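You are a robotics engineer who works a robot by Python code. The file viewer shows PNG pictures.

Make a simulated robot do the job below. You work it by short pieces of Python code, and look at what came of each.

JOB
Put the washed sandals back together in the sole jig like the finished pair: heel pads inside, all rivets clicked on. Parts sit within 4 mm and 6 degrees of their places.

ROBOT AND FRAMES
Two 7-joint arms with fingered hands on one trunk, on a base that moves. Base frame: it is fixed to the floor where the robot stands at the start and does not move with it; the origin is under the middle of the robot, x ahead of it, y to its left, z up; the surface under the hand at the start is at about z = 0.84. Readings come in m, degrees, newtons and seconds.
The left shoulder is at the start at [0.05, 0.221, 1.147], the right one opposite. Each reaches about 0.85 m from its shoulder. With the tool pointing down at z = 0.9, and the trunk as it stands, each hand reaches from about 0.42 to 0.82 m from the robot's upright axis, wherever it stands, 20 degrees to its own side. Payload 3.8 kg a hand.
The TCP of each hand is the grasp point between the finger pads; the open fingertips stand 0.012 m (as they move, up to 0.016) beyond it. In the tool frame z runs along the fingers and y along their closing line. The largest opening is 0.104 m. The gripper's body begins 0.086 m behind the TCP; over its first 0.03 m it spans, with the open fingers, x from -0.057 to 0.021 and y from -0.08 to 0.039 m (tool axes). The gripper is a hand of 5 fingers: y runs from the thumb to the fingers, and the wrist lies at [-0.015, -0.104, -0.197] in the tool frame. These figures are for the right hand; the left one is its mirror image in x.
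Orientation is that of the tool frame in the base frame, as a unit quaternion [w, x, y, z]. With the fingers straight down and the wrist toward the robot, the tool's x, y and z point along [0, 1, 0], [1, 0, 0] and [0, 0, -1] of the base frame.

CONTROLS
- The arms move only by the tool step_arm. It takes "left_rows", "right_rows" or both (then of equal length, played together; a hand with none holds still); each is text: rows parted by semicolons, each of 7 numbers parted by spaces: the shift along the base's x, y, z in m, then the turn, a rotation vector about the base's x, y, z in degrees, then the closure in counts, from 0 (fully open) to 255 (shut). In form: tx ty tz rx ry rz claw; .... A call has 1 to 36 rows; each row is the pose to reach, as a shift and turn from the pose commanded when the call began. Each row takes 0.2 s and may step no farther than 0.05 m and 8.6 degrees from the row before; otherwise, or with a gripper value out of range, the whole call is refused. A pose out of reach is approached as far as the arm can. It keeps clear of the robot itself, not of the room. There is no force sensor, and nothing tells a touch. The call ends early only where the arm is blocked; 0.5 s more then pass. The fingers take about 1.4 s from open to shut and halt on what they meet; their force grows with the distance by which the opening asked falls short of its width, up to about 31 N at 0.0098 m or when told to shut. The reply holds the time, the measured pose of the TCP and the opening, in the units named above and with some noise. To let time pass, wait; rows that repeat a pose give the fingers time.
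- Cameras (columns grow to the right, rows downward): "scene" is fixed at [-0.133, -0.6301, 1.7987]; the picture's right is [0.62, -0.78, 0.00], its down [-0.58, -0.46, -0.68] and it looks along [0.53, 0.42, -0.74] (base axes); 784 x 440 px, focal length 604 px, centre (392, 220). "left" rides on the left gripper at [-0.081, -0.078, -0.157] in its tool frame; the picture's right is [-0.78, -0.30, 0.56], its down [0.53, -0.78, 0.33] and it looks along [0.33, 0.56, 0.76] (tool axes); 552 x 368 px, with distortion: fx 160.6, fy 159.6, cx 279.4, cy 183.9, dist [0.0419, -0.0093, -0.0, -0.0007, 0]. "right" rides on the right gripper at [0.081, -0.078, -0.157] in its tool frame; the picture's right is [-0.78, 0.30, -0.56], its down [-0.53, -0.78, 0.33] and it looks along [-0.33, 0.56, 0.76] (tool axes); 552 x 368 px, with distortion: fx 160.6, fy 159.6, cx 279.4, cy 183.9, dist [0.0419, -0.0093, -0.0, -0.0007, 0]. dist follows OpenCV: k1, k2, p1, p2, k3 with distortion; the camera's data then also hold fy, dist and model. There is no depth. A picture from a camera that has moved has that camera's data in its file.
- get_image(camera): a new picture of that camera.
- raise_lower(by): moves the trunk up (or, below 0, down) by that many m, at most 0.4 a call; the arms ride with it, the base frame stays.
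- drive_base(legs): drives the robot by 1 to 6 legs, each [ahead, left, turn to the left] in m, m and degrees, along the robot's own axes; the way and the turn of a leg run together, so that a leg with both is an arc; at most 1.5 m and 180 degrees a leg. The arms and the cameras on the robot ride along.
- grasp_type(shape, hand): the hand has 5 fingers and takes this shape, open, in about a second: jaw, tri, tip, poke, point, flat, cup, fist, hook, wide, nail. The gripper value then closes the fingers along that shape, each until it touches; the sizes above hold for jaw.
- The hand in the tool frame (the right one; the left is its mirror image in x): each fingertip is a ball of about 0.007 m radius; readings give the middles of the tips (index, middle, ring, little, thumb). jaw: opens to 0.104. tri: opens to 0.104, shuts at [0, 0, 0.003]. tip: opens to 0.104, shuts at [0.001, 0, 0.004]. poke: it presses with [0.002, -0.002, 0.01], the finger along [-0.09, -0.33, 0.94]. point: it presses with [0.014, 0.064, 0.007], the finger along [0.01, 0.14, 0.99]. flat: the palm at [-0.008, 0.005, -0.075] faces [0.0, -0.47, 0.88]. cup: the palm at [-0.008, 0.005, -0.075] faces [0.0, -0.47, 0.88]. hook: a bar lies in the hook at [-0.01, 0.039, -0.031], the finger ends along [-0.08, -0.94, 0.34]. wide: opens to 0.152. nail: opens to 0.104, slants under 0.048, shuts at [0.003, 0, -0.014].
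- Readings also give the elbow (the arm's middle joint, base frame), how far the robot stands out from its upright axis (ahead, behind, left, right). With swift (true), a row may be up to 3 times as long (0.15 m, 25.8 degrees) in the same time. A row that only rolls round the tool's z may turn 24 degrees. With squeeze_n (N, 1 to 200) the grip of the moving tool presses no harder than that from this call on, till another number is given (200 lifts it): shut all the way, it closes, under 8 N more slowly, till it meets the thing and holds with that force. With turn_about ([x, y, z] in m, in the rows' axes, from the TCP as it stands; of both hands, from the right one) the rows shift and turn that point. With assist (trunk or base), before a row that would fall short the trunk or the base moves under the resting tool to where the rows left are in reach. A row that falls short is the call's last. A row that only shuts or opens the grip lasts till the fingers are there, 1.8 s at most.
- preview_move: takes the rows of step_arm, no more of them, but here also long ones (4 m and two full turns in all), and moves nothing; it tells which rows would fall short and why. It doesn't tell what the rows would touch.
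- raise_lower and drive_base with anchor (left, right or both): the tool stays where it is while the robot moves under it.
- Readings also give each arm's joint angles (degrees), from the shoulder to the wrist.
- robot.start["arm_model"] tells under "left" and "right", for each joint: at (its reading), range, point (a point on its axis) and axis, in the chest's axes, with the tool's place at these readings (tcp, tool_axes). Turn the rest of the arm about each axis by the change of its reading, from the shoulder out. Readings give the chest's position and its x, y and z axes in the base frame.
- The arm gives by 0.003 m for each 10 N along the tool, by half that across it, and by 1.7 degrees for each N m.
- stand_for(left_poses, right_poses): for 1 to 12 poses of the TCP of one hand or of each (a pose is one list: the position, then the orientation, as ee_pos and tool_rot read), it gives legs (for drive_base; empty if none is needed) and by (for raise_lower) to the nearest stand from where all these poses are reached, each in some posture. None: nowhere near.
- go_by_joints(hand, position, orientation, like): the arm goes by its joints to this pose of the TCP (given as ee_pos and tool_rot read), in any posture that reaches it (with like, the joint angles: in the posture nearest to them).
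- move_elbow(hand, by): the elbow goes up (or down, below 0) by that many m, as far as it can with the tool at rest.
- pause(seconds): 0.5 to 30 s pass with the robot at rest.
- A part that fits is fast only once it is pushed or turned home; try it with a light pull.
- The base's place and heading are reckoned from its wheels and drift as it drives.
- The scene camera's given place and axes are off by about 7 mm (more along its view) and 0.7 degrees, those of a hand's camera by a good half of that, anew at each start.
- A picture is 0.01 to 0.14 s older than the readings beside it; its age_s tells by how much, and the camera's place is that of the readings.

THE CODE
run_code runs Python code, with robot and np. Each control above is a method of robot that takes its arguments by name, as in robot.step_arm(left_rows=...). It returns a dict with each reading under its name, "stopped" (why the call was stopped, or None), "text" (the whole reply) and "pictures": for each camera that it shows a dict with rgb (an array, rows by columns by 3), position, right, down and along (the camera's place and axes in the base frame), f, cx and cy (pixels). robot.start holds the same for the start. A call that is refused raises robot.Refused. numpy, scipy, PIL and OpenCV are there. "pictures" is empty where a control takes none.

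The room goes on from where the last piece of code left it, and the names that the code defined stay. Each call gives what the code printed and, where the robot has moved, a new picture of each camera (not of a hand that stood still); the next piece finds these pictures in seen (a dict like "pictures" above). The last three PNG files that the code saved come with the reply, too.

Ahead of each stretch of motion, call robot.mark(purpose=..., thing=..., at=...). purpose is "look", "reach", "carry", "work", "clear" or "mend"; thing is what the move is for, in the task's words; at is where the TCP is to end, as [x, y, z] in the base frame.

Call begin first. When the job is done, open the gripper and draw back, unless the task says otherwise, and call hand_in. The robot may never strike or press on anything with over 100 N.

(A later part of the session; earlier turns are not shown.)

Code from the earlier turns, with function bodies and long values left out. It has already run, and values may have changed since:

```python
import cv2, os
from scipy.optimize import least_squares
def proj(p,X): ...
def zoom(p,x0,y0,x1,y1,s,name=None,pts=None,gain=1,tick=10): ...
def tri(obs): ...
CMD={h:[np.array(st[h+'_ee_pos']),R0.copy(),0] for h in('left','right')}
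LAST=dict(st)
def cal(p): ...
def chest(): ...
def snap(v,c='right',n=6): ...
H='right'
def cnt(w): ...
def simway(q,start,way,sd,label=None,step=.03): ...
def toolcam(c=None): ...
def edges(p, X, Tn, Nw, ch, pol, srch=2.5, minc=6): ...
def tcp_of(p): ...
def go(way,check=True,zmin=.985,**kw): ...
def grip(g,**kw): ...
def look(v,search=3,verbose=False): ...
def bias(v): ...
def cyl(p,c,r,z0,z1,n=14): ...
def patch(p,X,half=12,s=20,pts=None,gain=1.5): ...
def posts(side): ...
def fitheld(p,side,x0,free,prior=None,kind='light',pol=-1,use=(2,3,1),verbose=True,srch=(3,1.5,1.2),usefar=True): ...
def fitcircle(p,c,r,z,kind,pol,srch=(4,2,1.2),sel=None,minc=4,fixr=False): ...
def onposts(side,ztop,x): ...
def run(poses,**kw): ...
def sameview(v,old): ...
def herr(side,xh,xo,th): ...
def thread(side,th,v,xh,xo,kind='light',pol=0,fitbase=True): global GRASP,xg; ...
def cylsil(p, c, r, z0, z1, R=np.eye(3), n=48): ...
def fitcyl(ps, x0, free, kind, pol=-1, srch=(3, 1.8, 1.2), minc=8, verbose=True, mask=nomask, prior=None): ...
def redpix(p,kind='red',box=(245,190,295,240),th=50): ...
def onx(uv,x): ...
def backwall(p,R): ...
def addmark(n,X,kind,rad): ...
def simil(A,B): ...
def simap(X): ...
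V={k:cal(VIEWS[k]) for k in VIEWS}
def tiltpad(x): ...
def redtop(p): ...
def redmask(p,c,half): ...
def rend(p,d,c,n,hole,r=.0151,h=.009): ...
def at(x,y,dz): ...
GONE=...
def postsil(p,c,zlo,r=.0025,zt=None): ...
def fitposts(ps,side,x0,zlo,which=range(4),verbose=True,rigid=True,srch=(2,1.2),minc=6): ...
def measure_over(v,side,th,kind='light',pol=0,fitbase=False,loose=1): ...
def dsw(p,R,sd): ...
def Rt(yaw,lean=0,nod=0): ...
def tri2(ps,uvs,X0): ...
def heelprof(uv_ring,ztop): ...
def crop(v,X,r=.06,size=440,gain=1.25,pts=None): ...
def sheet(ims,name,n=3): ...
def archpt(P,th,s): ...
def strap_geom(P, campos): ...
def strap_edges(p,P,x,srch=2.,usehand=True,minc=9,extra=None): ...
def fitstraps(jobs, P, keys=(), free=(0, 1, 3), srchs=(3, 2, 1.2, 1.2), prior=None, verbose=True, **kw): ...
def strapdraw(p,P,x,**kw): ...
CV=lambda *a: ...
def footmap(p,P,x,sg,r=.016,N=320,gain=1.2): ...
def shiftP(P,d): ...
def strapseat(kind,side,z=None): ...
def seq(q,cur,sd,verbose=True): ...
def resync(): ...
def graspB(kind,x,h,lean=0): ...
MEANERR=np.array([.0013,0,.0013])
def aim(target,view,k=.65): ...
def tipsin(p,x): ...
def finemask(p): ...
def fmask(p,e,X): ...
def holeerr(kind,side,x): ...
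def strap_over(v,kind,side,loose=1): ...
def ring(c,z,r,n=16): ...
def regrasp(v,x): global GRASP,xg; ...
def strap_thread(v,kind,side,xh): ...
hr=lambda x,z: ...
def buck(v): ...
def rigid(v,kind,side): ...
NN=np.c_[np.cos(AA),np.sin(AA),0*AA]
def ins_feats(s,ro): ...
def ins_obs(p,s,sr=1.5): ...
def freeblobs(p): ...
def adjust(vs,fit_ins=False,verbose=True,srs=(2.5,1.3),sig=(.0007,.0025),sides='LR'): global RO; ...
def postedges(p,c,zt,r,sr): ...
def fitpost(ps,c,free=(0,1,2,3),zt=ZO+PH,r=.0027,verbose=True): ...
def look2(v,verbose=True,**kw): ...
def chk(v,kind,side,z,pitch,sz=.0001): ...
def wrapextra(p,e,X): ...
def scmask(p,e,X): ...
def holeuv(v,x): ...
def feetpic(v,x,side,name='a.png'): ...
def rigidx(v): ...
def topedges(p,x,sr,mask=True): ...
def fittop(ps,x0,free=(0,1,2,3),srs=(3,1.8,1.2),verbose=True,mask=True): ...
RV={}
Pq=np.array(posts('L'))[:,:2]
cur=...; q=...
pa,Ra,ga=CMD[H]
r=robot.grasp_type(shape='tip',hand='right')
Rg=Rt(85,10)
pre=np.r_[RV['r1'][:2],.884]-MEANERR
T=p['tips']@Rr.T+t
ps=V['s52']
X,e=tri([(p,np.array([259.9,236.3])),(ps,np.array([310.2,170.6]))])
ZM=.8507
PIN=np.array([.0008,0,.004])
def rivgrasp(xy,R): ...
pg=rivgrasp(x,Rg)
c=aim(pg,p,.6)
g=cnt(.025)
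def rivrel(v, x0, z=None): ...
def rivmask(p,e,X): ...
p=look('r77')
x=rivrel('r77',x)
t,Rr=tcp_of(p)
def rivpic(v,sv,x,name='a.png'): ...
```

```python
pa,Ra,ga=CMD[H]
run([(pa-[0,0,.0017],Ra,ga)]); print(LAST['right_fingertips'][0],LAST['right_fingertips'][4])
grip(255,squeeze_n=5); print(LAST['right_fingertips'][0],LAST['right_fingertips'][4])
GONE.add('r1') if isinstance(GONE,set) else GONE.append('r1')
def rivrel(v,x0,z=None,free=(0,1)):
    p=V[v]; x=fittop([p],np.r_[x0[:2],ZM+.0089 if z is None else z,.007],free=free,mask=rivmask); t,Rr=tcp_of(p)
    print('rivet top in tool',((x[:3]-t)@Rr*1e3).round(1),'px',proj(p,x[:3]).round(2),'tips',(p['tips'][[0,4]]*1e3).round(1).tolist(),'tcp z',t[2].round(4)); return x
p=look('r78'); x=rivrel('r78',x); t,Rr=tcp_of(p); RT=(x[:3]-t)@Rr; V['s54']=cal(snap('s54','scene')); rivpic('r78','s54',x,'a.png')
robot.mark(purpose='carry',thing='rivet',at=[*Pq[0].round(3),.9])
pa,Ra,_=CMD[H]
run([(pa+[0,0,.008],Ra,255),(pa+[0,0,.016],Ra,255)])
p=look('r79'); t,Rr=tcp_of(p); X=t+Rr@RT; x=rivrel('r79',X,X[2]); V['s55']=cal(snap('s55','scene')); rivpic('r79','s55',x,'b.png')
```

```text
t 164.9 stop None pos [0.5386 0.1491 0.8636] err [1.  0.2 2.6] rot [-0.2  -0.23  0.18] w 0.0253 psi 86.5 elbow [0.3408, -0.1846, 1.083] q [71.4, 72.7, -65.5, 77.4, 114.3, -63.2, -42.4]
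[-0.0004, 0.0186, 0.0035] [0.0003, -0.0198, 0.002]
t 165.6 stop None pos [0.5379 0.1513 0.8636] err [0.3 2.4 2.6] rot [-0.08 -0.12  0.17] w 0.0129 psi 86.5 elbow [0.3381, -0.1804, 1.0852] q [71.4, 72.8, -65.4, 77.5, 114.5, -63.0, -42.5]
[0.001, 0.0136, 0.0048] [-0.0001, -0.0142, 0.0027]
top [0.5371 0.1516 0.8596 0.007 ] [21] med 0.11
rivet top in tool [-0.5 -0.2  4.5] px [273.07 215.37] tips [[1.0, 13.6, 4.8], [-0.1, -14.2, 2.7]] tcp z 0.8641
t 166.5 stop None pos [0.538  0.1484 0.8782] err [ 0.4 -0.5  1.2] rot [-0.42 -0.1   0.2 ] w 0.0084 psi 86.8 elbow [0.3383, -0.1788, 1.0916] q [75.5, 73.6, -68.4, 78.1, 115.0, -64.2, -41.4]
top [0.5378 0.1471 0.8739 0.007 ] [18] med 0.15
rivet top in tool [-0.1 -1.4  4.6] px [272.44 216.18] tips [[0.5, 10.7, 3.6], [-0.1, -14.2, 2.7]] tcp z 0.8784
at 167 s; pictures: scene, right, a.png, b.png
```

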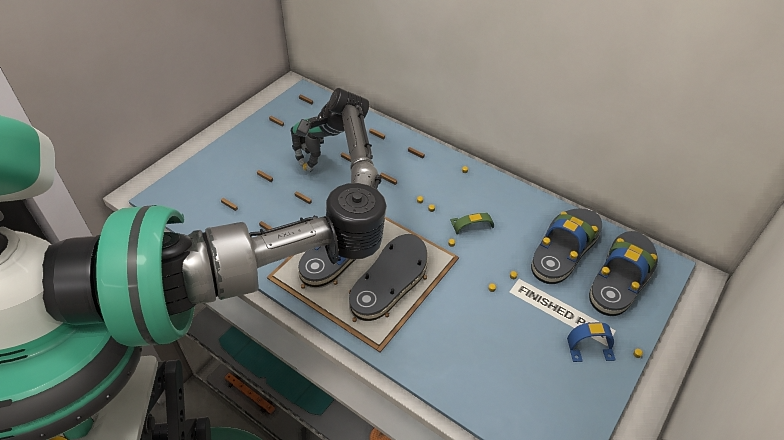

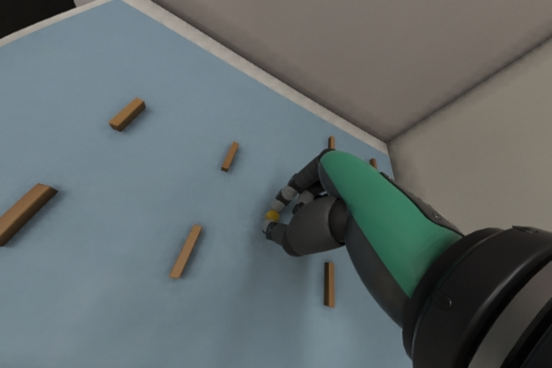

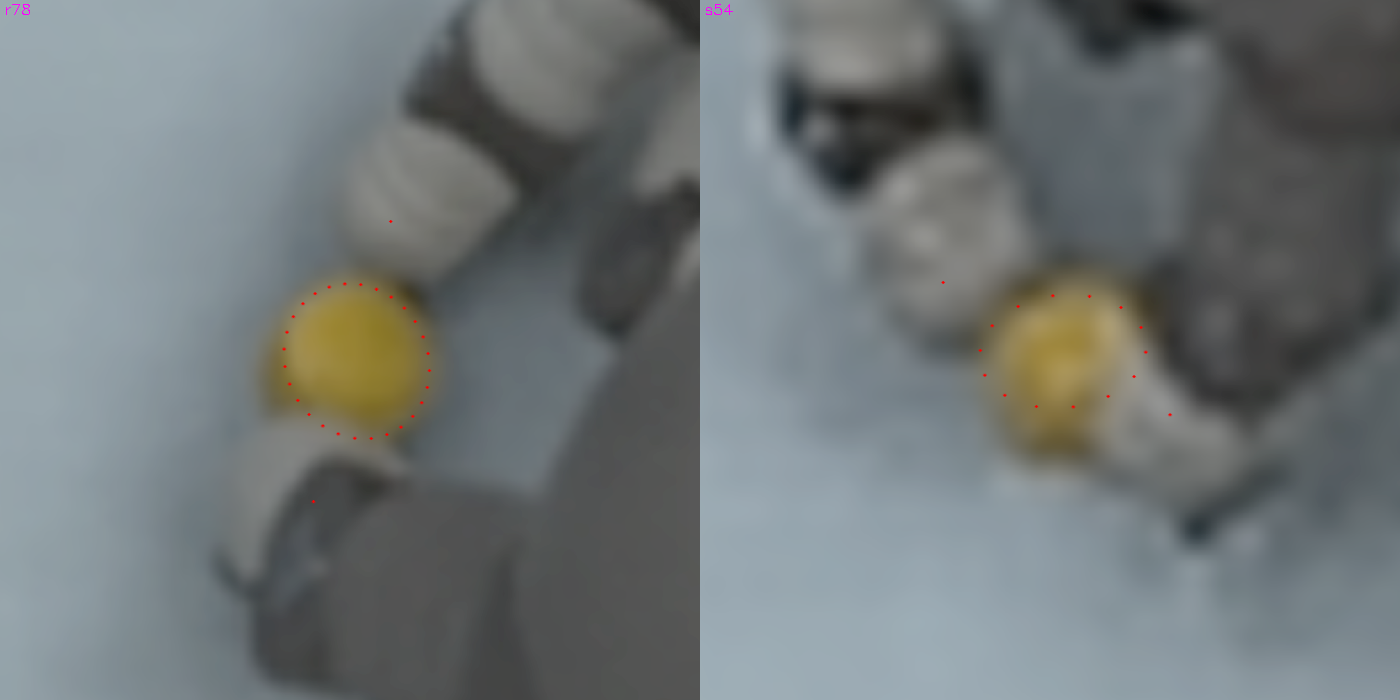

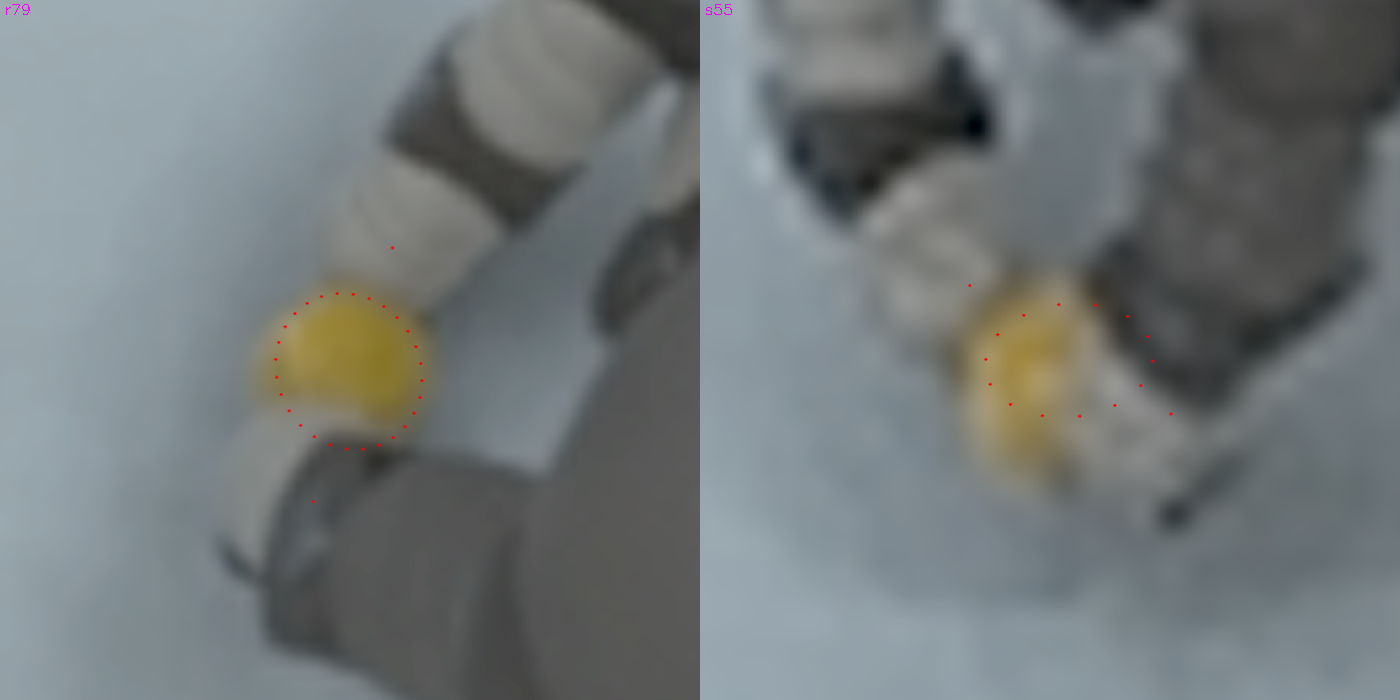

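```python
def rawcrop(p,u,v,w,s,gain=1.5):
    f=p['f32'][int(v)-w:int(v)+w,int(u)-w:int(u)+w]; a=cv2.resize(f,None,fx=s,fy=s,interpolation=cv2.INTER_LANCZOS4); return np.clip(255*(np.clip(a,0,255)/255*1.25)**(1/gain),0,255).astype(np.uint8)
p=snap('r79b',n=16); V['r79b']=dict(V['r79'],rgb=p['rgb'],f32=p['f32']); V['s55']=cal(snap('s55','scene',16))
ims=[rawcrop(V[v],272,216,14,16,1.1) for v in('r77','r78','r79b')]
for v,h in(('s53','r77'),('s54','r78'),('s55','r79')):
    t,Rr=tcp_of(V[h]); u=proj(V[v],t+Rr@PIN); ims.append(rawcrop(V[v],u[0],u[1]+1,8,28,1.1))
sheet(ims,'a.png',3)
ims=[]
for v in('r77','r78','r79b'):
    f=V[v]['f32'][202:230,258:286]; y=(f[...,0]+f[...,1])/2-f[...,2]; ims.append(cv2.applyColorMap(np.clip(cv2.resize(y,None,fx=16,fy=16,interpolation=cv2.INTER_CUBIC)*2.8,0,255).astype(np.uint8),cv2.COLORMAP_TURBO)[...,::-1])
for v in('r77','r78','r79b'):
    f=V[v]['f32'][202:230,258:286]; y=f.mean(2); ims.append(cv2.applyColorMap(np.clip((cv2.resize(y,None,fx=16,fy=16,interpolation=cv2.INTER_CUBIC)-20)*3,0,255).astype(np.uint8),cv2.COLORMAP_TURBO)[...,::-1])
sheet(ims,'b.png',3)
```

```text
at 167 s; pictures: a.png, b.png
```

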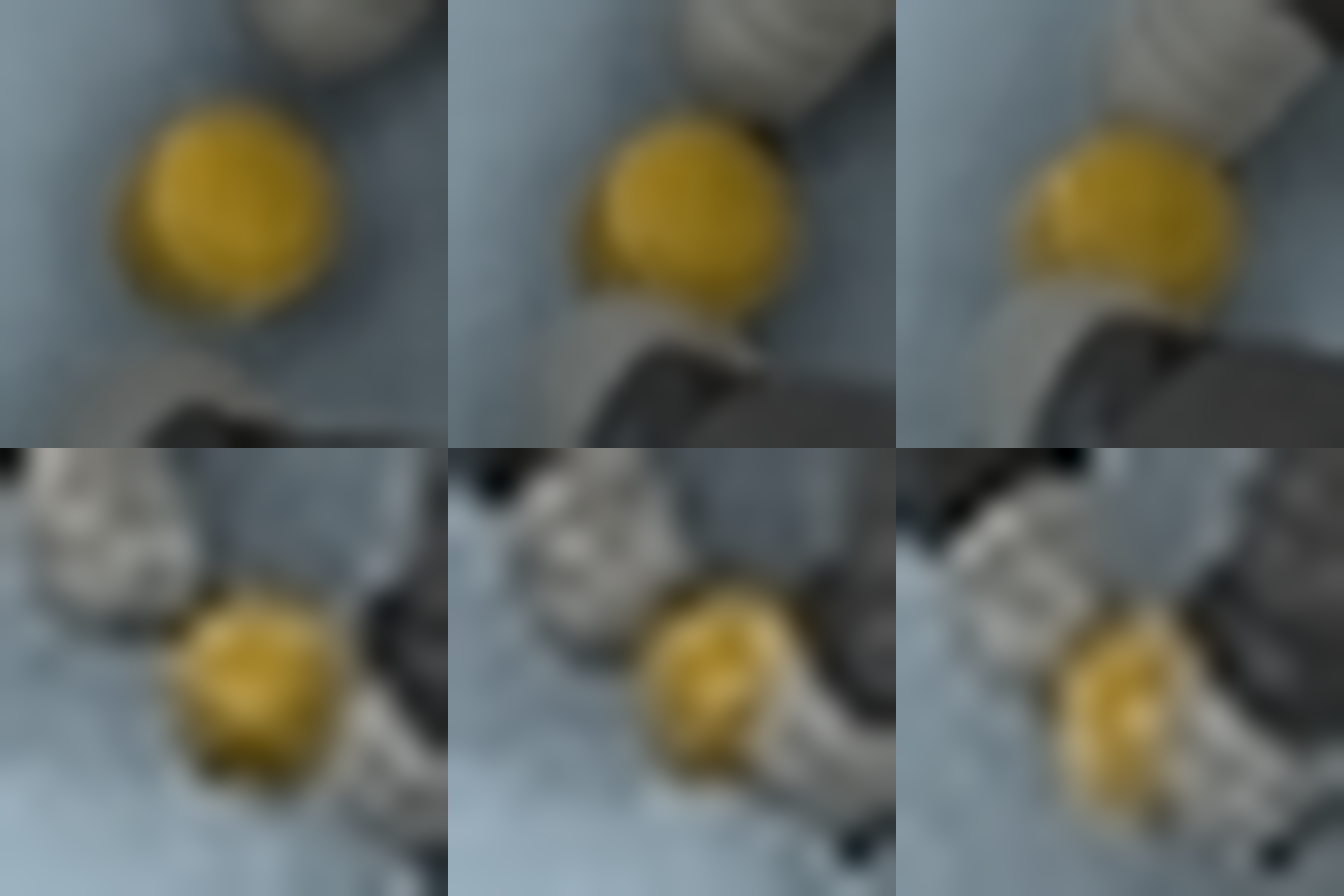

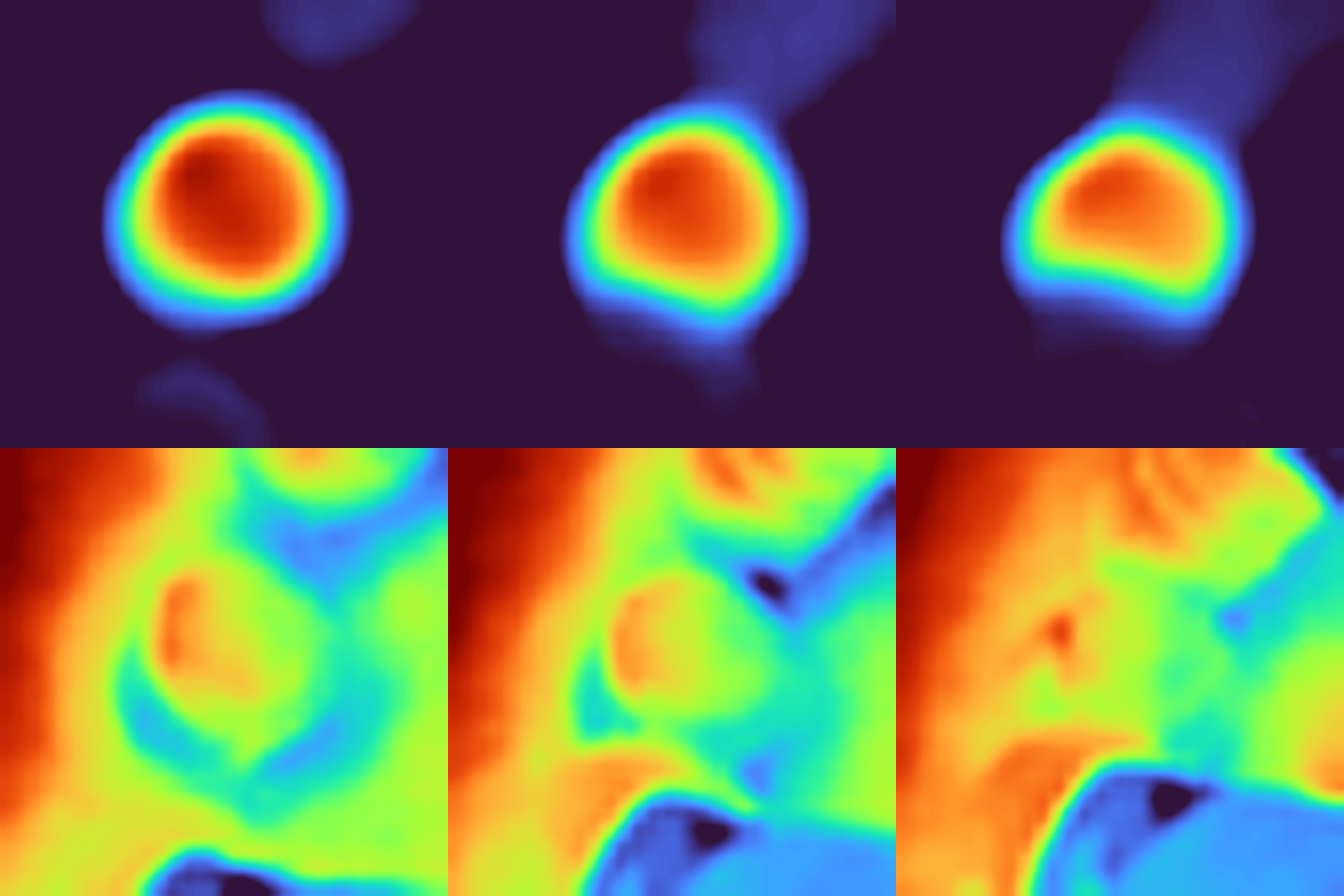

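```python
RR_,RH=.007,.009
def rivaxis(x): a=np.array([np.sin(x[3]),np.sin(x[4]),0]); a[2]=np.sqrt(1-a@a); return a
def rivpts(x,cam):
    # x: centre of the top, lean of the axis toward +x and +y
    a=rivaxis(x); d=cam-x[:3]; u=d-a*(d@a); u/=np.linalg.norm(u); w=np.cross(a,u)
    th=np.radians(np.linspace(-80,80,15)); far=-np.outer(np.cos(th),u)+np.outer(np.sin(th),w); near=-far
    X=[x[:3]+far*RR_,x[:3]-a*RH+near*RR_,x[:3]+near*RR_]; N=[far,near,near]; T=[np.cross(a,far),np.cross(a,near),np.cross(a,near)]; K=[0]*15+[1]*15+[2]*15
    for s in(1,-1):
        h=np.array([.2,.5,.8]); X.append(x[:3]+s*w*RR_-np.outer(h*RH,a)); N.append(np.tile(s*w,(3,1))); T.append(np.tile(a,(3,1))); K+=[3]*3
    return np.vstack(X),np.vstack(T),np.vstack(N),np.array(K)
def thumbfree(p,e,hv):
    t,Rr=tcp_of(V[hv]); T=V[hv]['tips'][4]+[0,.001,0]; ok=np.ones(len(e),bool)
    for d,r in(((0,0,0),.0092),((0,-.004,-.008),.0105),((0,-.009,-.017),.011)):
        Xw=t+Rr@(T+d); u=proj(p,Xw); rad=r/np.linalg.norm(Xw-p['position'])*p['f']; ok&=np.linalg.norm(e-u,axis=1)>rad+.7
    return ok
def rivobs(p,x,sr,hv):
    X,T,N,K=rivpts(x,p['position']); f=p['f32']; y=(f[...,0]+f[...,1])/2-f[...,2]
    e,n,ok,g=edges(p,X,T,N,y,-1,sr,7); ok&=K!=2
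    if hv: ok&=thumbfree(p,e,hv)
    return e,n,ok
def fitriv(ps,x0,prior,hv=None,srs=(2,1.2,1.),verbose=True,grow=None):
    x=np.array(x0,float); prior=np.array(prior,float)
    for sr in srs:
        D=[(p,)+rivobs(p,x,sr,hv) for p in ps]
        def f(v): return np.concatenate([(((proj(p,rivpts(v,p['position'])[0])-e)*n).sum(1)+GROW[p['name']])[ok]/.2 for p,e,n,ok in D]+[(v-x0)/prior])
        s=least_squares(f,x,loss='soft_l1',x_scale=prior); x=s.x
    n_=sum(d[3].sum() for d in D)
    if verbose: print('rivet top',x[:3].round(4),'lean',np.degrees(x[3:]).round(1),'n',[int(d[3].sum()) for d in D],'mean',(s.fun[:n_].mean()*.2).round(2),'med',(np.median(np.abs(s.fun[:n_]))*.2).round(2),'sd',(np.sqrt(np.linalg.inv(s.jac.T@s.jac).diagonal())*[1e3,1e3,1e3,57,57]).round(1))
    return x
GROW={'right':0.,'scene':0.}
def rivdraw(p,x): X,T,N,K=rivpts(x,p['position']); return proj(p,X)
for v in('r77','r78','r79b'):
    t,Rr=tcp_of(V[v]); X=t+Rr@RT; x=fitriv([V[v]],np.r_[X,0,0],[.003,.003,.0001,.3,.3],hv=v); print('   in tool',((x[:3]-t)@Rr*1e3).round(1))
sheet([crop(V['r79b'],x[:3],r=.02,size=700,gain=1.5,pts=rivdraw(V['r79b'],x)),crop(V['s55'],x[:3],r=.025,size=700,gain=1.5,pts=rivdraw(V['s55'],x))],'a.png',2)
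```

```text
code152:3: RuntimeWarning: invalid value encountered in sqrt
  def rivaxis(x): a=np.array([np.sin(x[3]),np.sin(x[4]),0]); a[2]=np.sqrt(1-a@a); return a
rivet top [0.5373 0.15   0.8588] lean [-12.9 -12.7] n [32] mean 0.07 med 0.07 sd [0.1 0.1 0.1 0.6 1.9]
   in tool [ 1.1 -0.   4.8]
rivet top [0.5367 0.1513 0.8596] lean [-12.5 -10.1] n [21] mean 0.01 med 0.06 sd [0.1 0.2 0.1 1.6 2.7]
   in tool [-0.  -0.6  4.6]
rivet top [0.5377 0.1469 0.8739] lean [-10.1 -10.3] n [21] mean 0.01 med 0.05 sd [0.1 0.1 0.1 1.1 2.8]
   in tool [-0.  -1.6  4.6]
at 167 s; pictures: a.png
```

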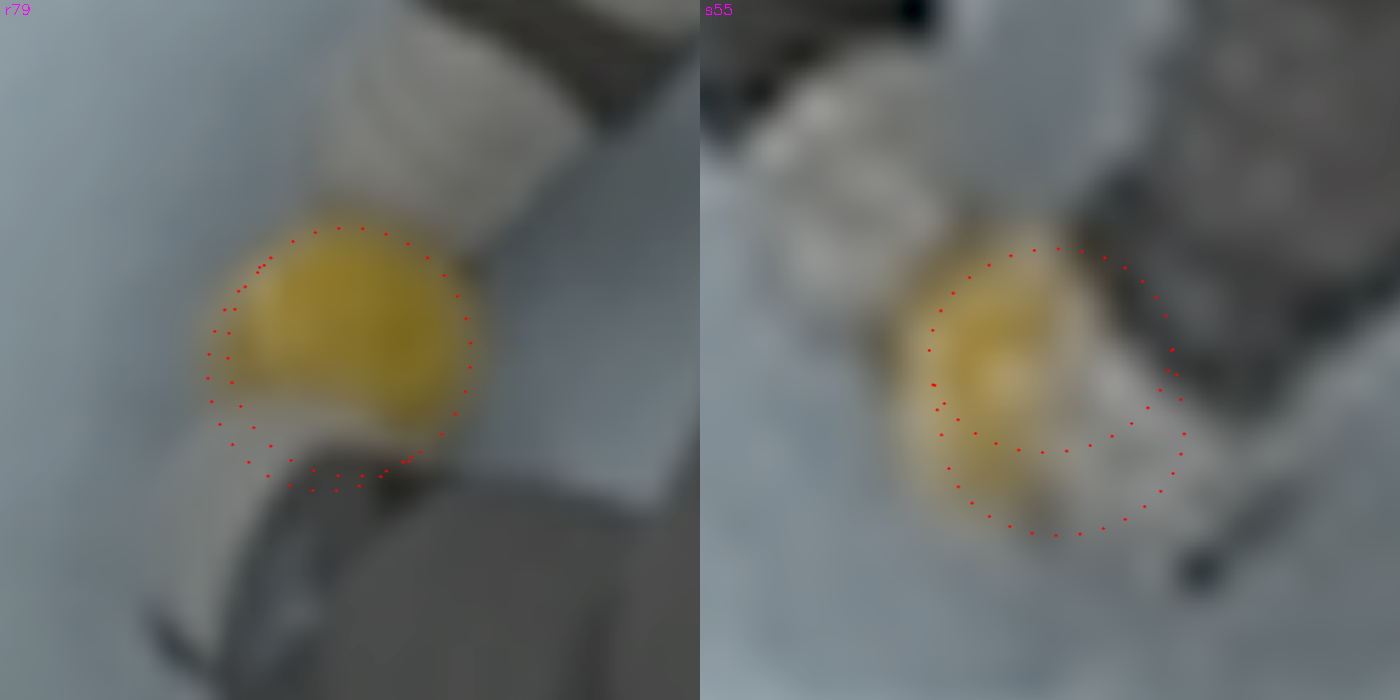

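```python
RT=np.array([.0001,-.001,.0052]); ZP=.8938; ZH=.8955
Rp=Rt(100,10)
def tcp_for(top,R): return np.array(top)-R@RT
pa,Ra,_=CMD[H]; c=tcp_for([*Pq[0],ZP+.009+.018],Rp)-MEANERR
go([(pa+[-.01,-.02,.045],Ra,255),(c+[.012,.02,.014],Rp,255),(c,Rp,255,.015)])
p=look2('r80'); t,Rr=tcp_of(p); X=t+Rr@RT; x=rivrel('r80',X,X[2]); V['s56']=cal(snap('s56','scene'))
sheet([crop(p,np.r_[Pq[0],.9],r=.045,size=900,gain=1.7,pts=np.vstack([proj(p,x[:3]+NN*x[3]),proj(p,ring(Pq[0],ZP,.003,10)),proj(p,ring(Pq[1],ZP,.003,10))]))],'a.png',1)
sheet([crop(V['s56'],np.r_[Pq[0],.91],r=.07,size=900,gain=1.5,pts=np.vstack([proj(V['s56'],x[:3]+NN*x[3]),proj(V['s56'],ring(Pq[0],ZP,.003,10))]))],'b.png',1)
```

```text
t 168.5 stop None pos [ 0.4622 -0.0343  0.928 ] err [2.4 0.  3.4] rot [-0.35 -0.35  0.17] w 0.0077 psi 98.4 elbow [0.2493, -0.2987, 1.1533] q [74.6, 105.7, -71.0, 96.5, 133.4, -76.8, -66.5]
r80 [159, 13] ['pL_FR', 'pL_RR', 'pR_FL', 'pR_RL'] [ 0.3 -0.7 -0.1 -0.  -0.5 -3.2] tcp [ 0.4612 -0.0332  0.9283] fk [ 0.4622 -0.0343  0.928 ]
med 0.116  [-0.0392  0.    ]
top [ 0.4601 -0.0351  0.9232  0.007 ] [18] med 0.32
rivet top in tool [ 0.5 -1.6  5.3] px [271.6  216.21] tips [[1.2, 10.7, 4.3], [-0.1, -14.2, 2.7]] tcp z 0.9283
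at 169 s; pictures: scene, right, a.png, b.png
```

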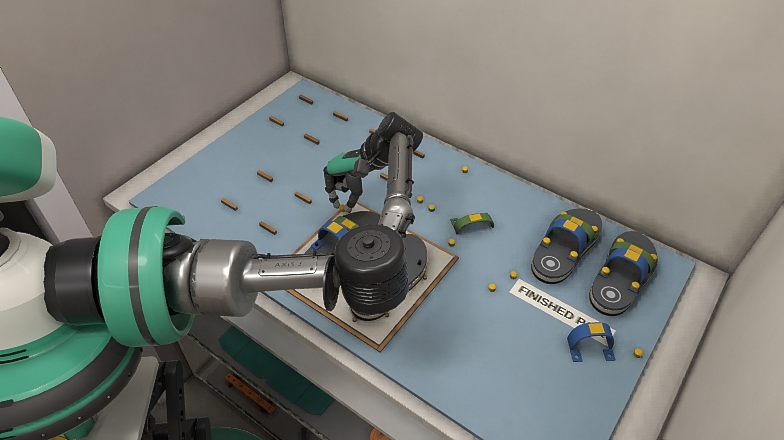

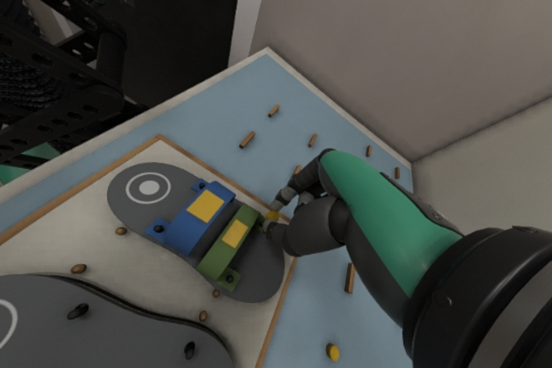

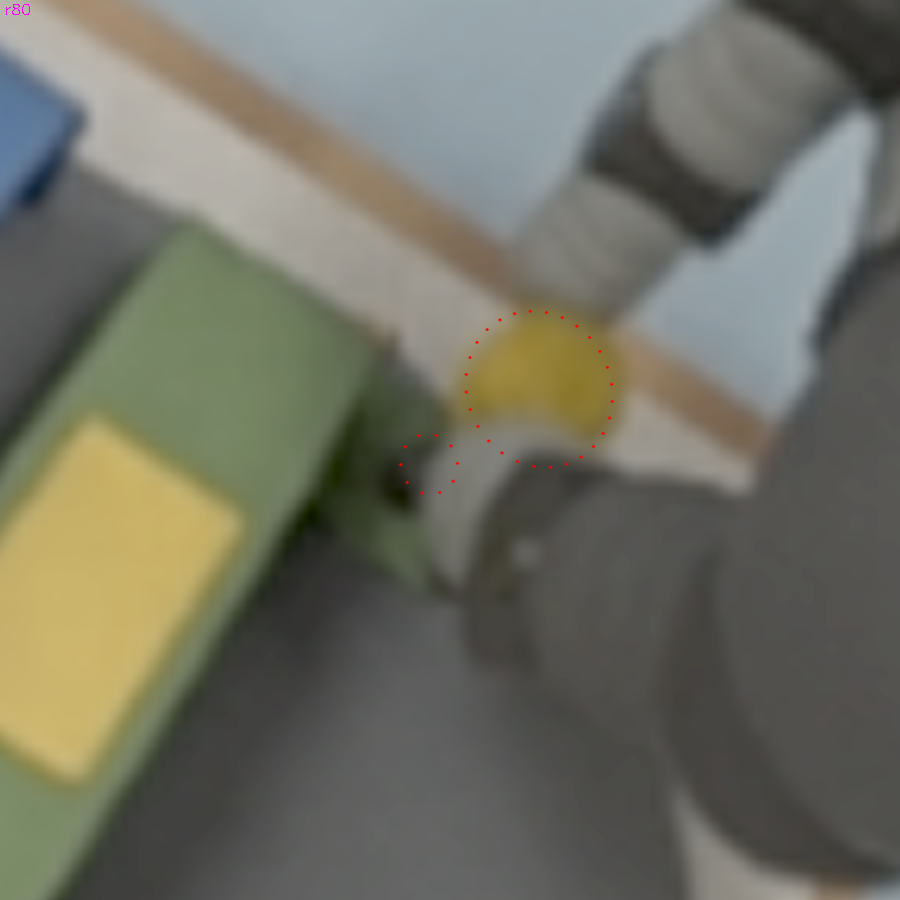

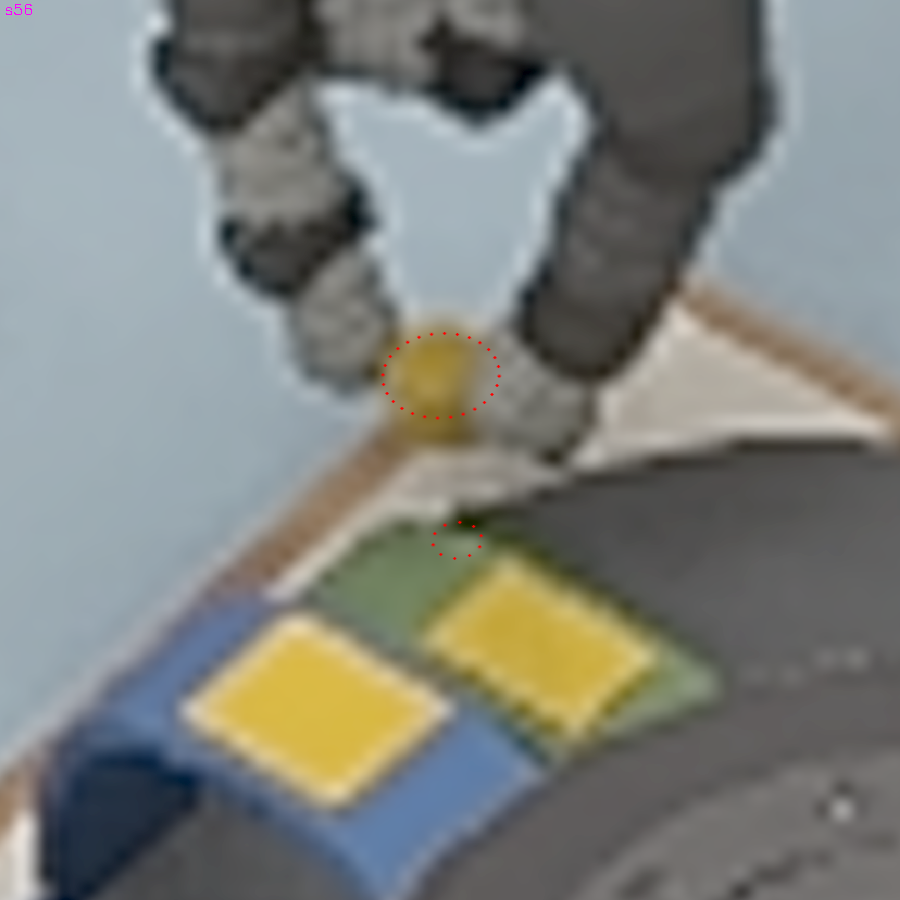

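```python
p=snap('r80b',n=24); V['r80b']=dict(V['r80'],rgb=p['rgb'],f32=p['f32']); V['s56']=cal(snap('s56','scene',24))
ims=[rawcrop(V[v],272,216,14,16,1.1) for v in('r78','r79b','r80b')]
for v,h in(('s54','r78'),('s55','r79'),('s56','r80')):
    t,Rr=tcp_of(V[h]); u=proj(V[v],t+Rr@PIN); ims.append(rawcrop(V[v],u[0],u[1]+1,8,28,1.1)); print(u)
sheet(ims,'a.png',3)
ims=[]
for v in('r78','r79b','r80b'):
    f=V[v]['f32'][202:230,258:286]; y=(f[...,0]+f[...,1])/2-f[...,2]; ims.append(cv2.applyColorMap(np.clip(cv2.resize(y,None,fx=16,fy=16,interpolation=cv2.INTER_CUBIC)*2.8,0,255).astype(np.uint8),cv2.COLORMAP_TURBO)[...,::-1])
for v,h in(('s54','r78'),('s55','r79'),('s56','r80')):
    t,Rr=tcp_of(V[h]); u=proj(V[v],t+Rr@PIN); f=V[v]['f32'][int(u[1]+1)-8:int(u[1]+1)+8,int(u[0])-8:int(u[0])+8]; y=(f[...,0]+f[...,1])/2-f[...,2]; ims.append(cv2.applyColorMap(np.clip(cv2.resize(y,None,fx=28,fy=28,interpolation=cv2.INTER_CUBIC)*2.8,0,255).astype(np.uint8),cv2.COLORMAP_TURBO)[...,::-1])
sheet(ims,'b.png',3)
```

```text
[304.66031378 169.18524173]
[305.46216445 164.93291468]
[341.23490593 206.28471472]
at 169 s; pictures: a.png, b.png
```

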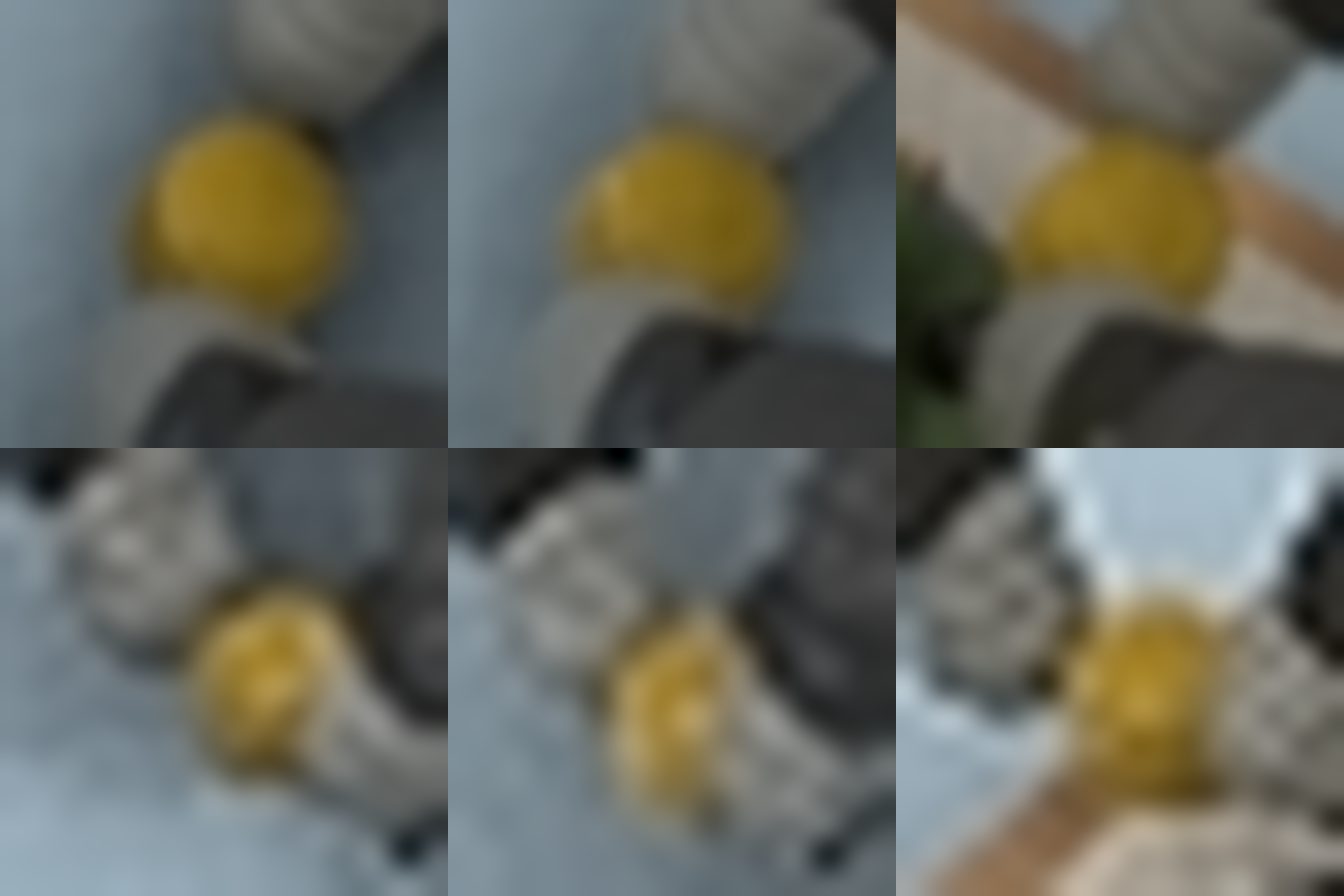

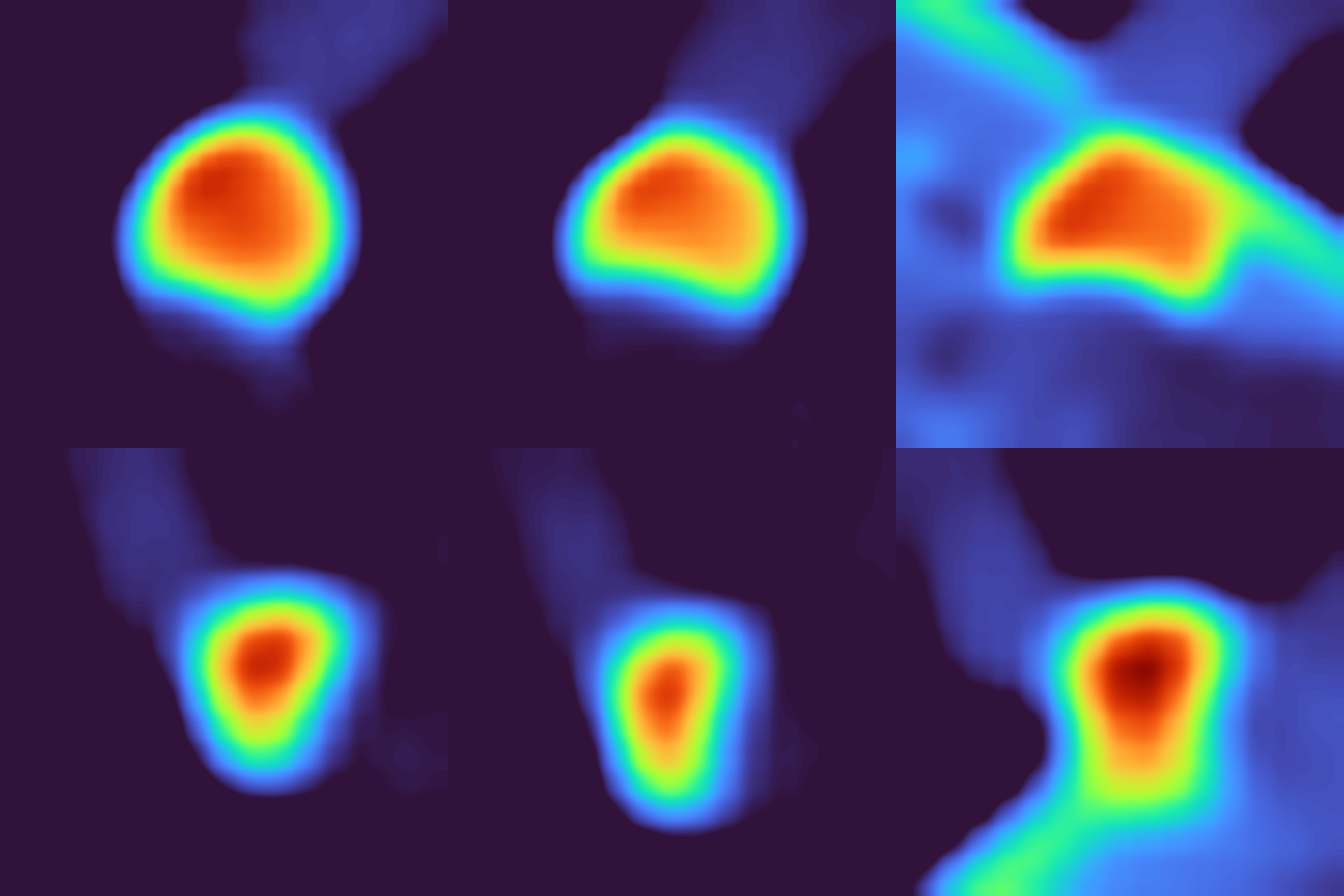

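```python
RT=np.array([-.0002,-.0008,.007])
def rivnow(v): t,Rr=tcp_of(V[v]); return t+Rr@RT
def rivmove(v,top,extra=(0,0,0)): return CMD[H][0]+np.array(top)-rivnow(v)+extra
def rivpx(v,ref=None):
    # shift of the yellow patch in the hand picture
    f=V[v]['f32'][204:228,260:284]; y=np.clip(((f[...,0]+f[...,1])/2-f[...,2])/(f.sum(2)+30)*255-38,0,25); G=np.mgrid[204:228,260:284]
    return np.array([(y*G[1]).sum()/y.sum(),(y*G[0]).sum()/y.sum(),y.sum()/25]).round(2)
print(rivpx('r78'),rivpx('r79b'),rivpx('r80b'))
c=rivmove('r80',[*Pq[0],ZP+.009+.002]); Ra=CMD[H][1]
go([(c+[0,0,.005],Ra,255,.01),(c,Ra,255,.005)])
def rivchk(v,post,sv=None,name='a.png'):
    p=look2(v,verbose=False); X=rivnow(v); print(v,'rigid top - post',((X-np.r_[post[:2],ZH])*1e3).round(1),'px',rivpx(v),'w',LAST['right_grip_width'],'tips',(p['tips'][[0,4]]*1e3).round(1).tolist())
    ims=[crop(p,X,r=.025,size=650,gain=1.7,pts=np.vstack([proj(p,X+NN[::2]*.007),proj(p,ring(post,ZP,.003,8))]))]
    if sv: V[sv]=cal(snap(sv,'scene',10)); ims.append(crop(V[sv],X,r=.035,size=650,gain=1.5,pts=proj(V[sv],X+NN[::2]*.007)))
    sheet(ims,name,len(ims)); return X
X=rivchk('r81',Pq[0],'s57')
```

```text
[272.8  215.14  99.84] [272.72 215.02  78.11] [272.25 215.04  91.63]
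t 169.6 stop None pos [ 0.461  -0.0363  0.9107] err [ 1.3 -0.7  2.7] rot [-0.36 -0.24  0.17] w 0.0077 psi 100.6 elbow [0.2484, -0.2974, 1.1537] q [73.6, 105.6, -73.2, 96.5, 133.8, -74.5, -68.6]
r81 rigid top - post [-0.5 -0.7  7.6] px [270.86 215.16 105.68] w 0.0077 tips [[1.2, 10.7, 4.3], [-0.1, -14.2, 2.7]]
at 170 s; pictures: scene, right, a.png
```

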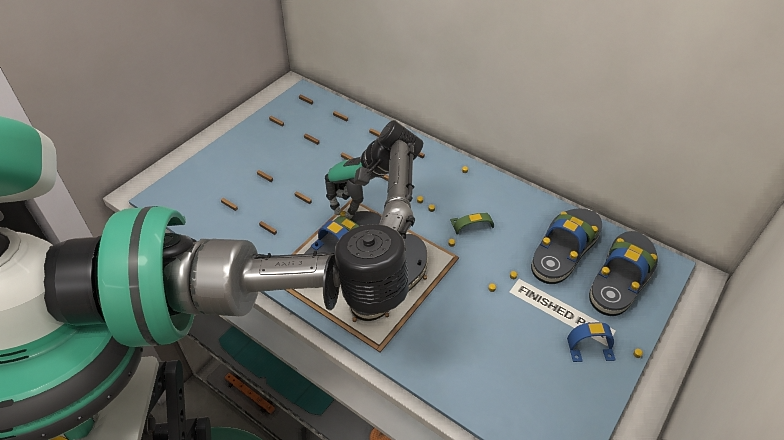

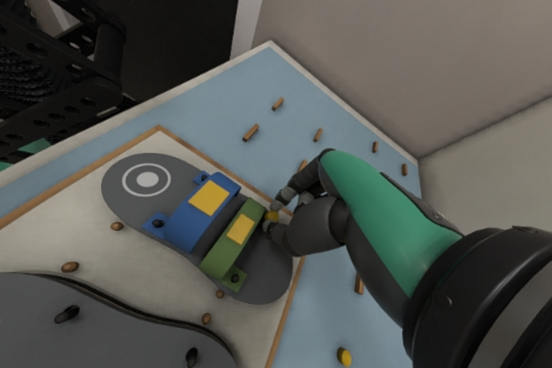

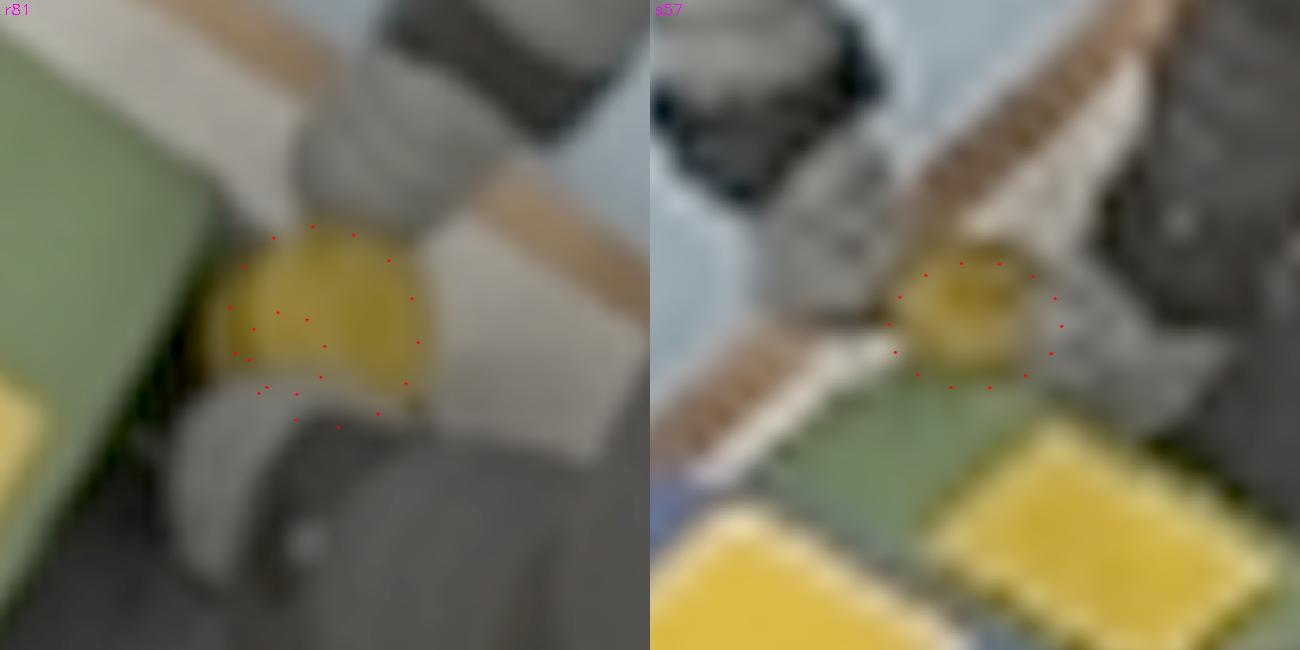

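```python
RT=np.array([0,-.0013,.0052]); pa,Ra,_=CMD[H]
X=rivnow('r81'); d=np.r_[Pq[0]-X[:2],0]; print(d, X[2]-ZH)
robot.mark(purpose='work',thing='rivet',at=[*Pq[0].round(3),.9])
run([(pa+d+[0,0,-.001],Ra,255),(pa+d+[0,0,-.0052],Ra,255)])
X=rivchk('r82',Pq[0],'s58')
```

```text
[0.00029884 0.00116778 0.        ] 0.009407721680228964
t 170.5 stop None pos [ 0.4608 -0.035   0.9044] err [ 0.8 -0.6  1.6] rot [-0.46 -0.36  0.18] w 0.0079 psi 101.0 elbow [0.2505, -0.2967, 1.1509] q [73.3, 105.2, -73.7, 96.4, 133.8, -73.7, -69.0]
r82 rigid top - post [ 0.1 -0.3  3.5] px [270.84 215.02 111.9 ] w 0.0079 tips [[1.2, 10.7, 4.3], [-0.1, -14.2, 2.7]]
at 170 s; pictures: scene, right, a.png
```

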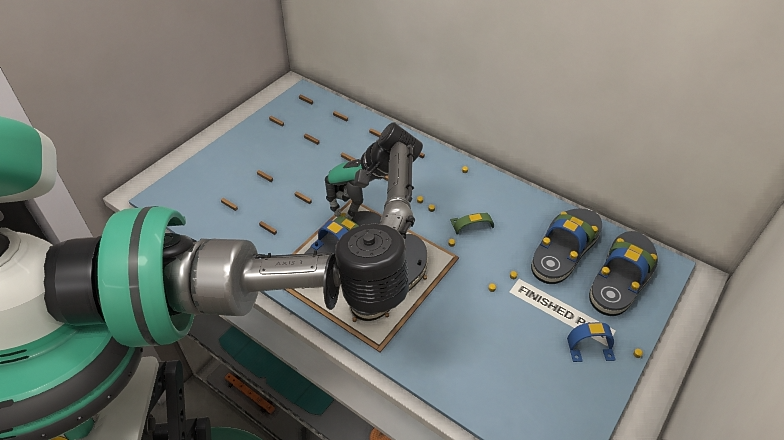

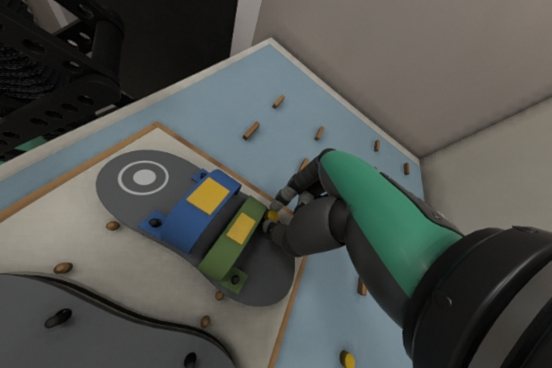

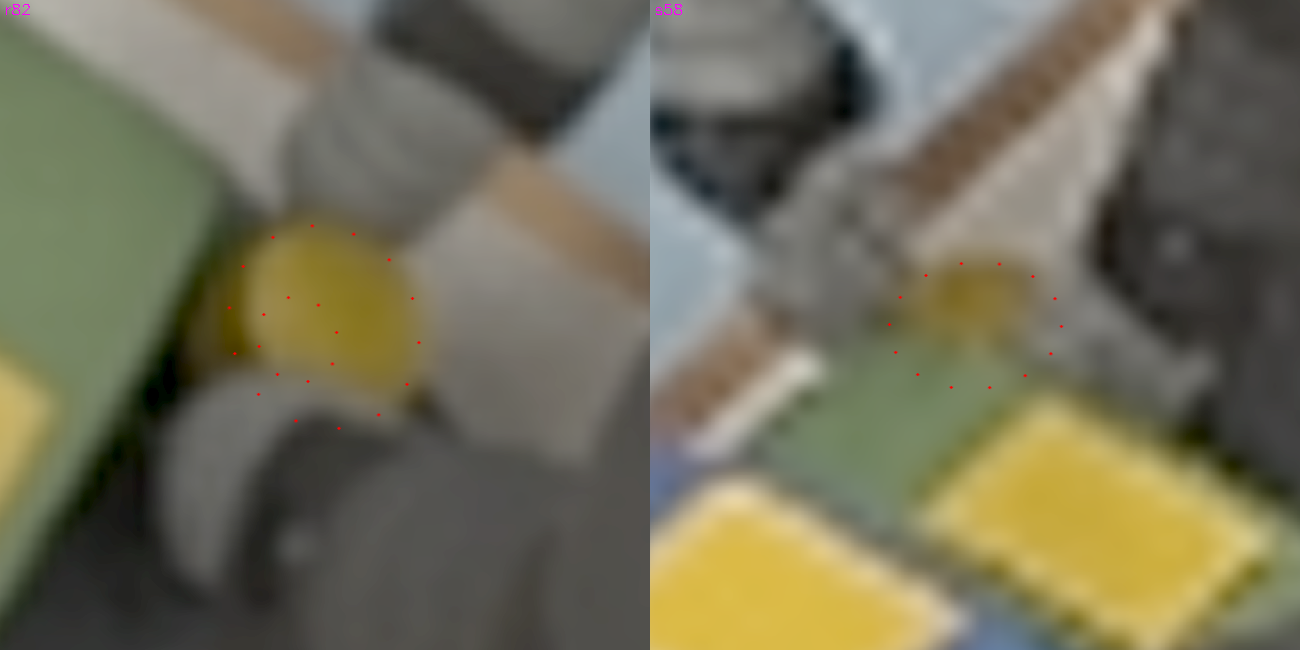

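```python
pa,Ra,_=CMD[H]
run([(pa+[0,.0002,-.003],Ra,255),(pa+[0,.0002,-.0062],Ra,255)])
X=rivchk('r83',Pq[0],'s59')
p=V['r83']; sheet([crop(V[v],np.r_[Pq[0],ZH],r=.025,size=650,gain=1.7,pts=proj(V[v],np.r_[Pq[0],ZH]+NN[::2]*.007)) for v in('r82','r83')],'b.png',2)
```

```text
t 171.4 stop None pos [ 0.4613 -0.0342  0.9002] err [ 1.3 -0.   3.6] rot [-0.36 -0.36  0.05] w 0.0075 psi 101.6 elbow [0.2536, -0.299, 1.1518] q [73.0, 105.1, -74.3, 96.4, 133.9, -73.0, -69.5]
r83 rigid top - post [-0.1 -0.4 -1. ] px [271.71 215.11 117.59] w 0.0075 tips [[1.1, 10.5, 5.5], [0.9, -14.9, 3.6]]
at 171 s; pictures: scene, right, a.png, b.png
```

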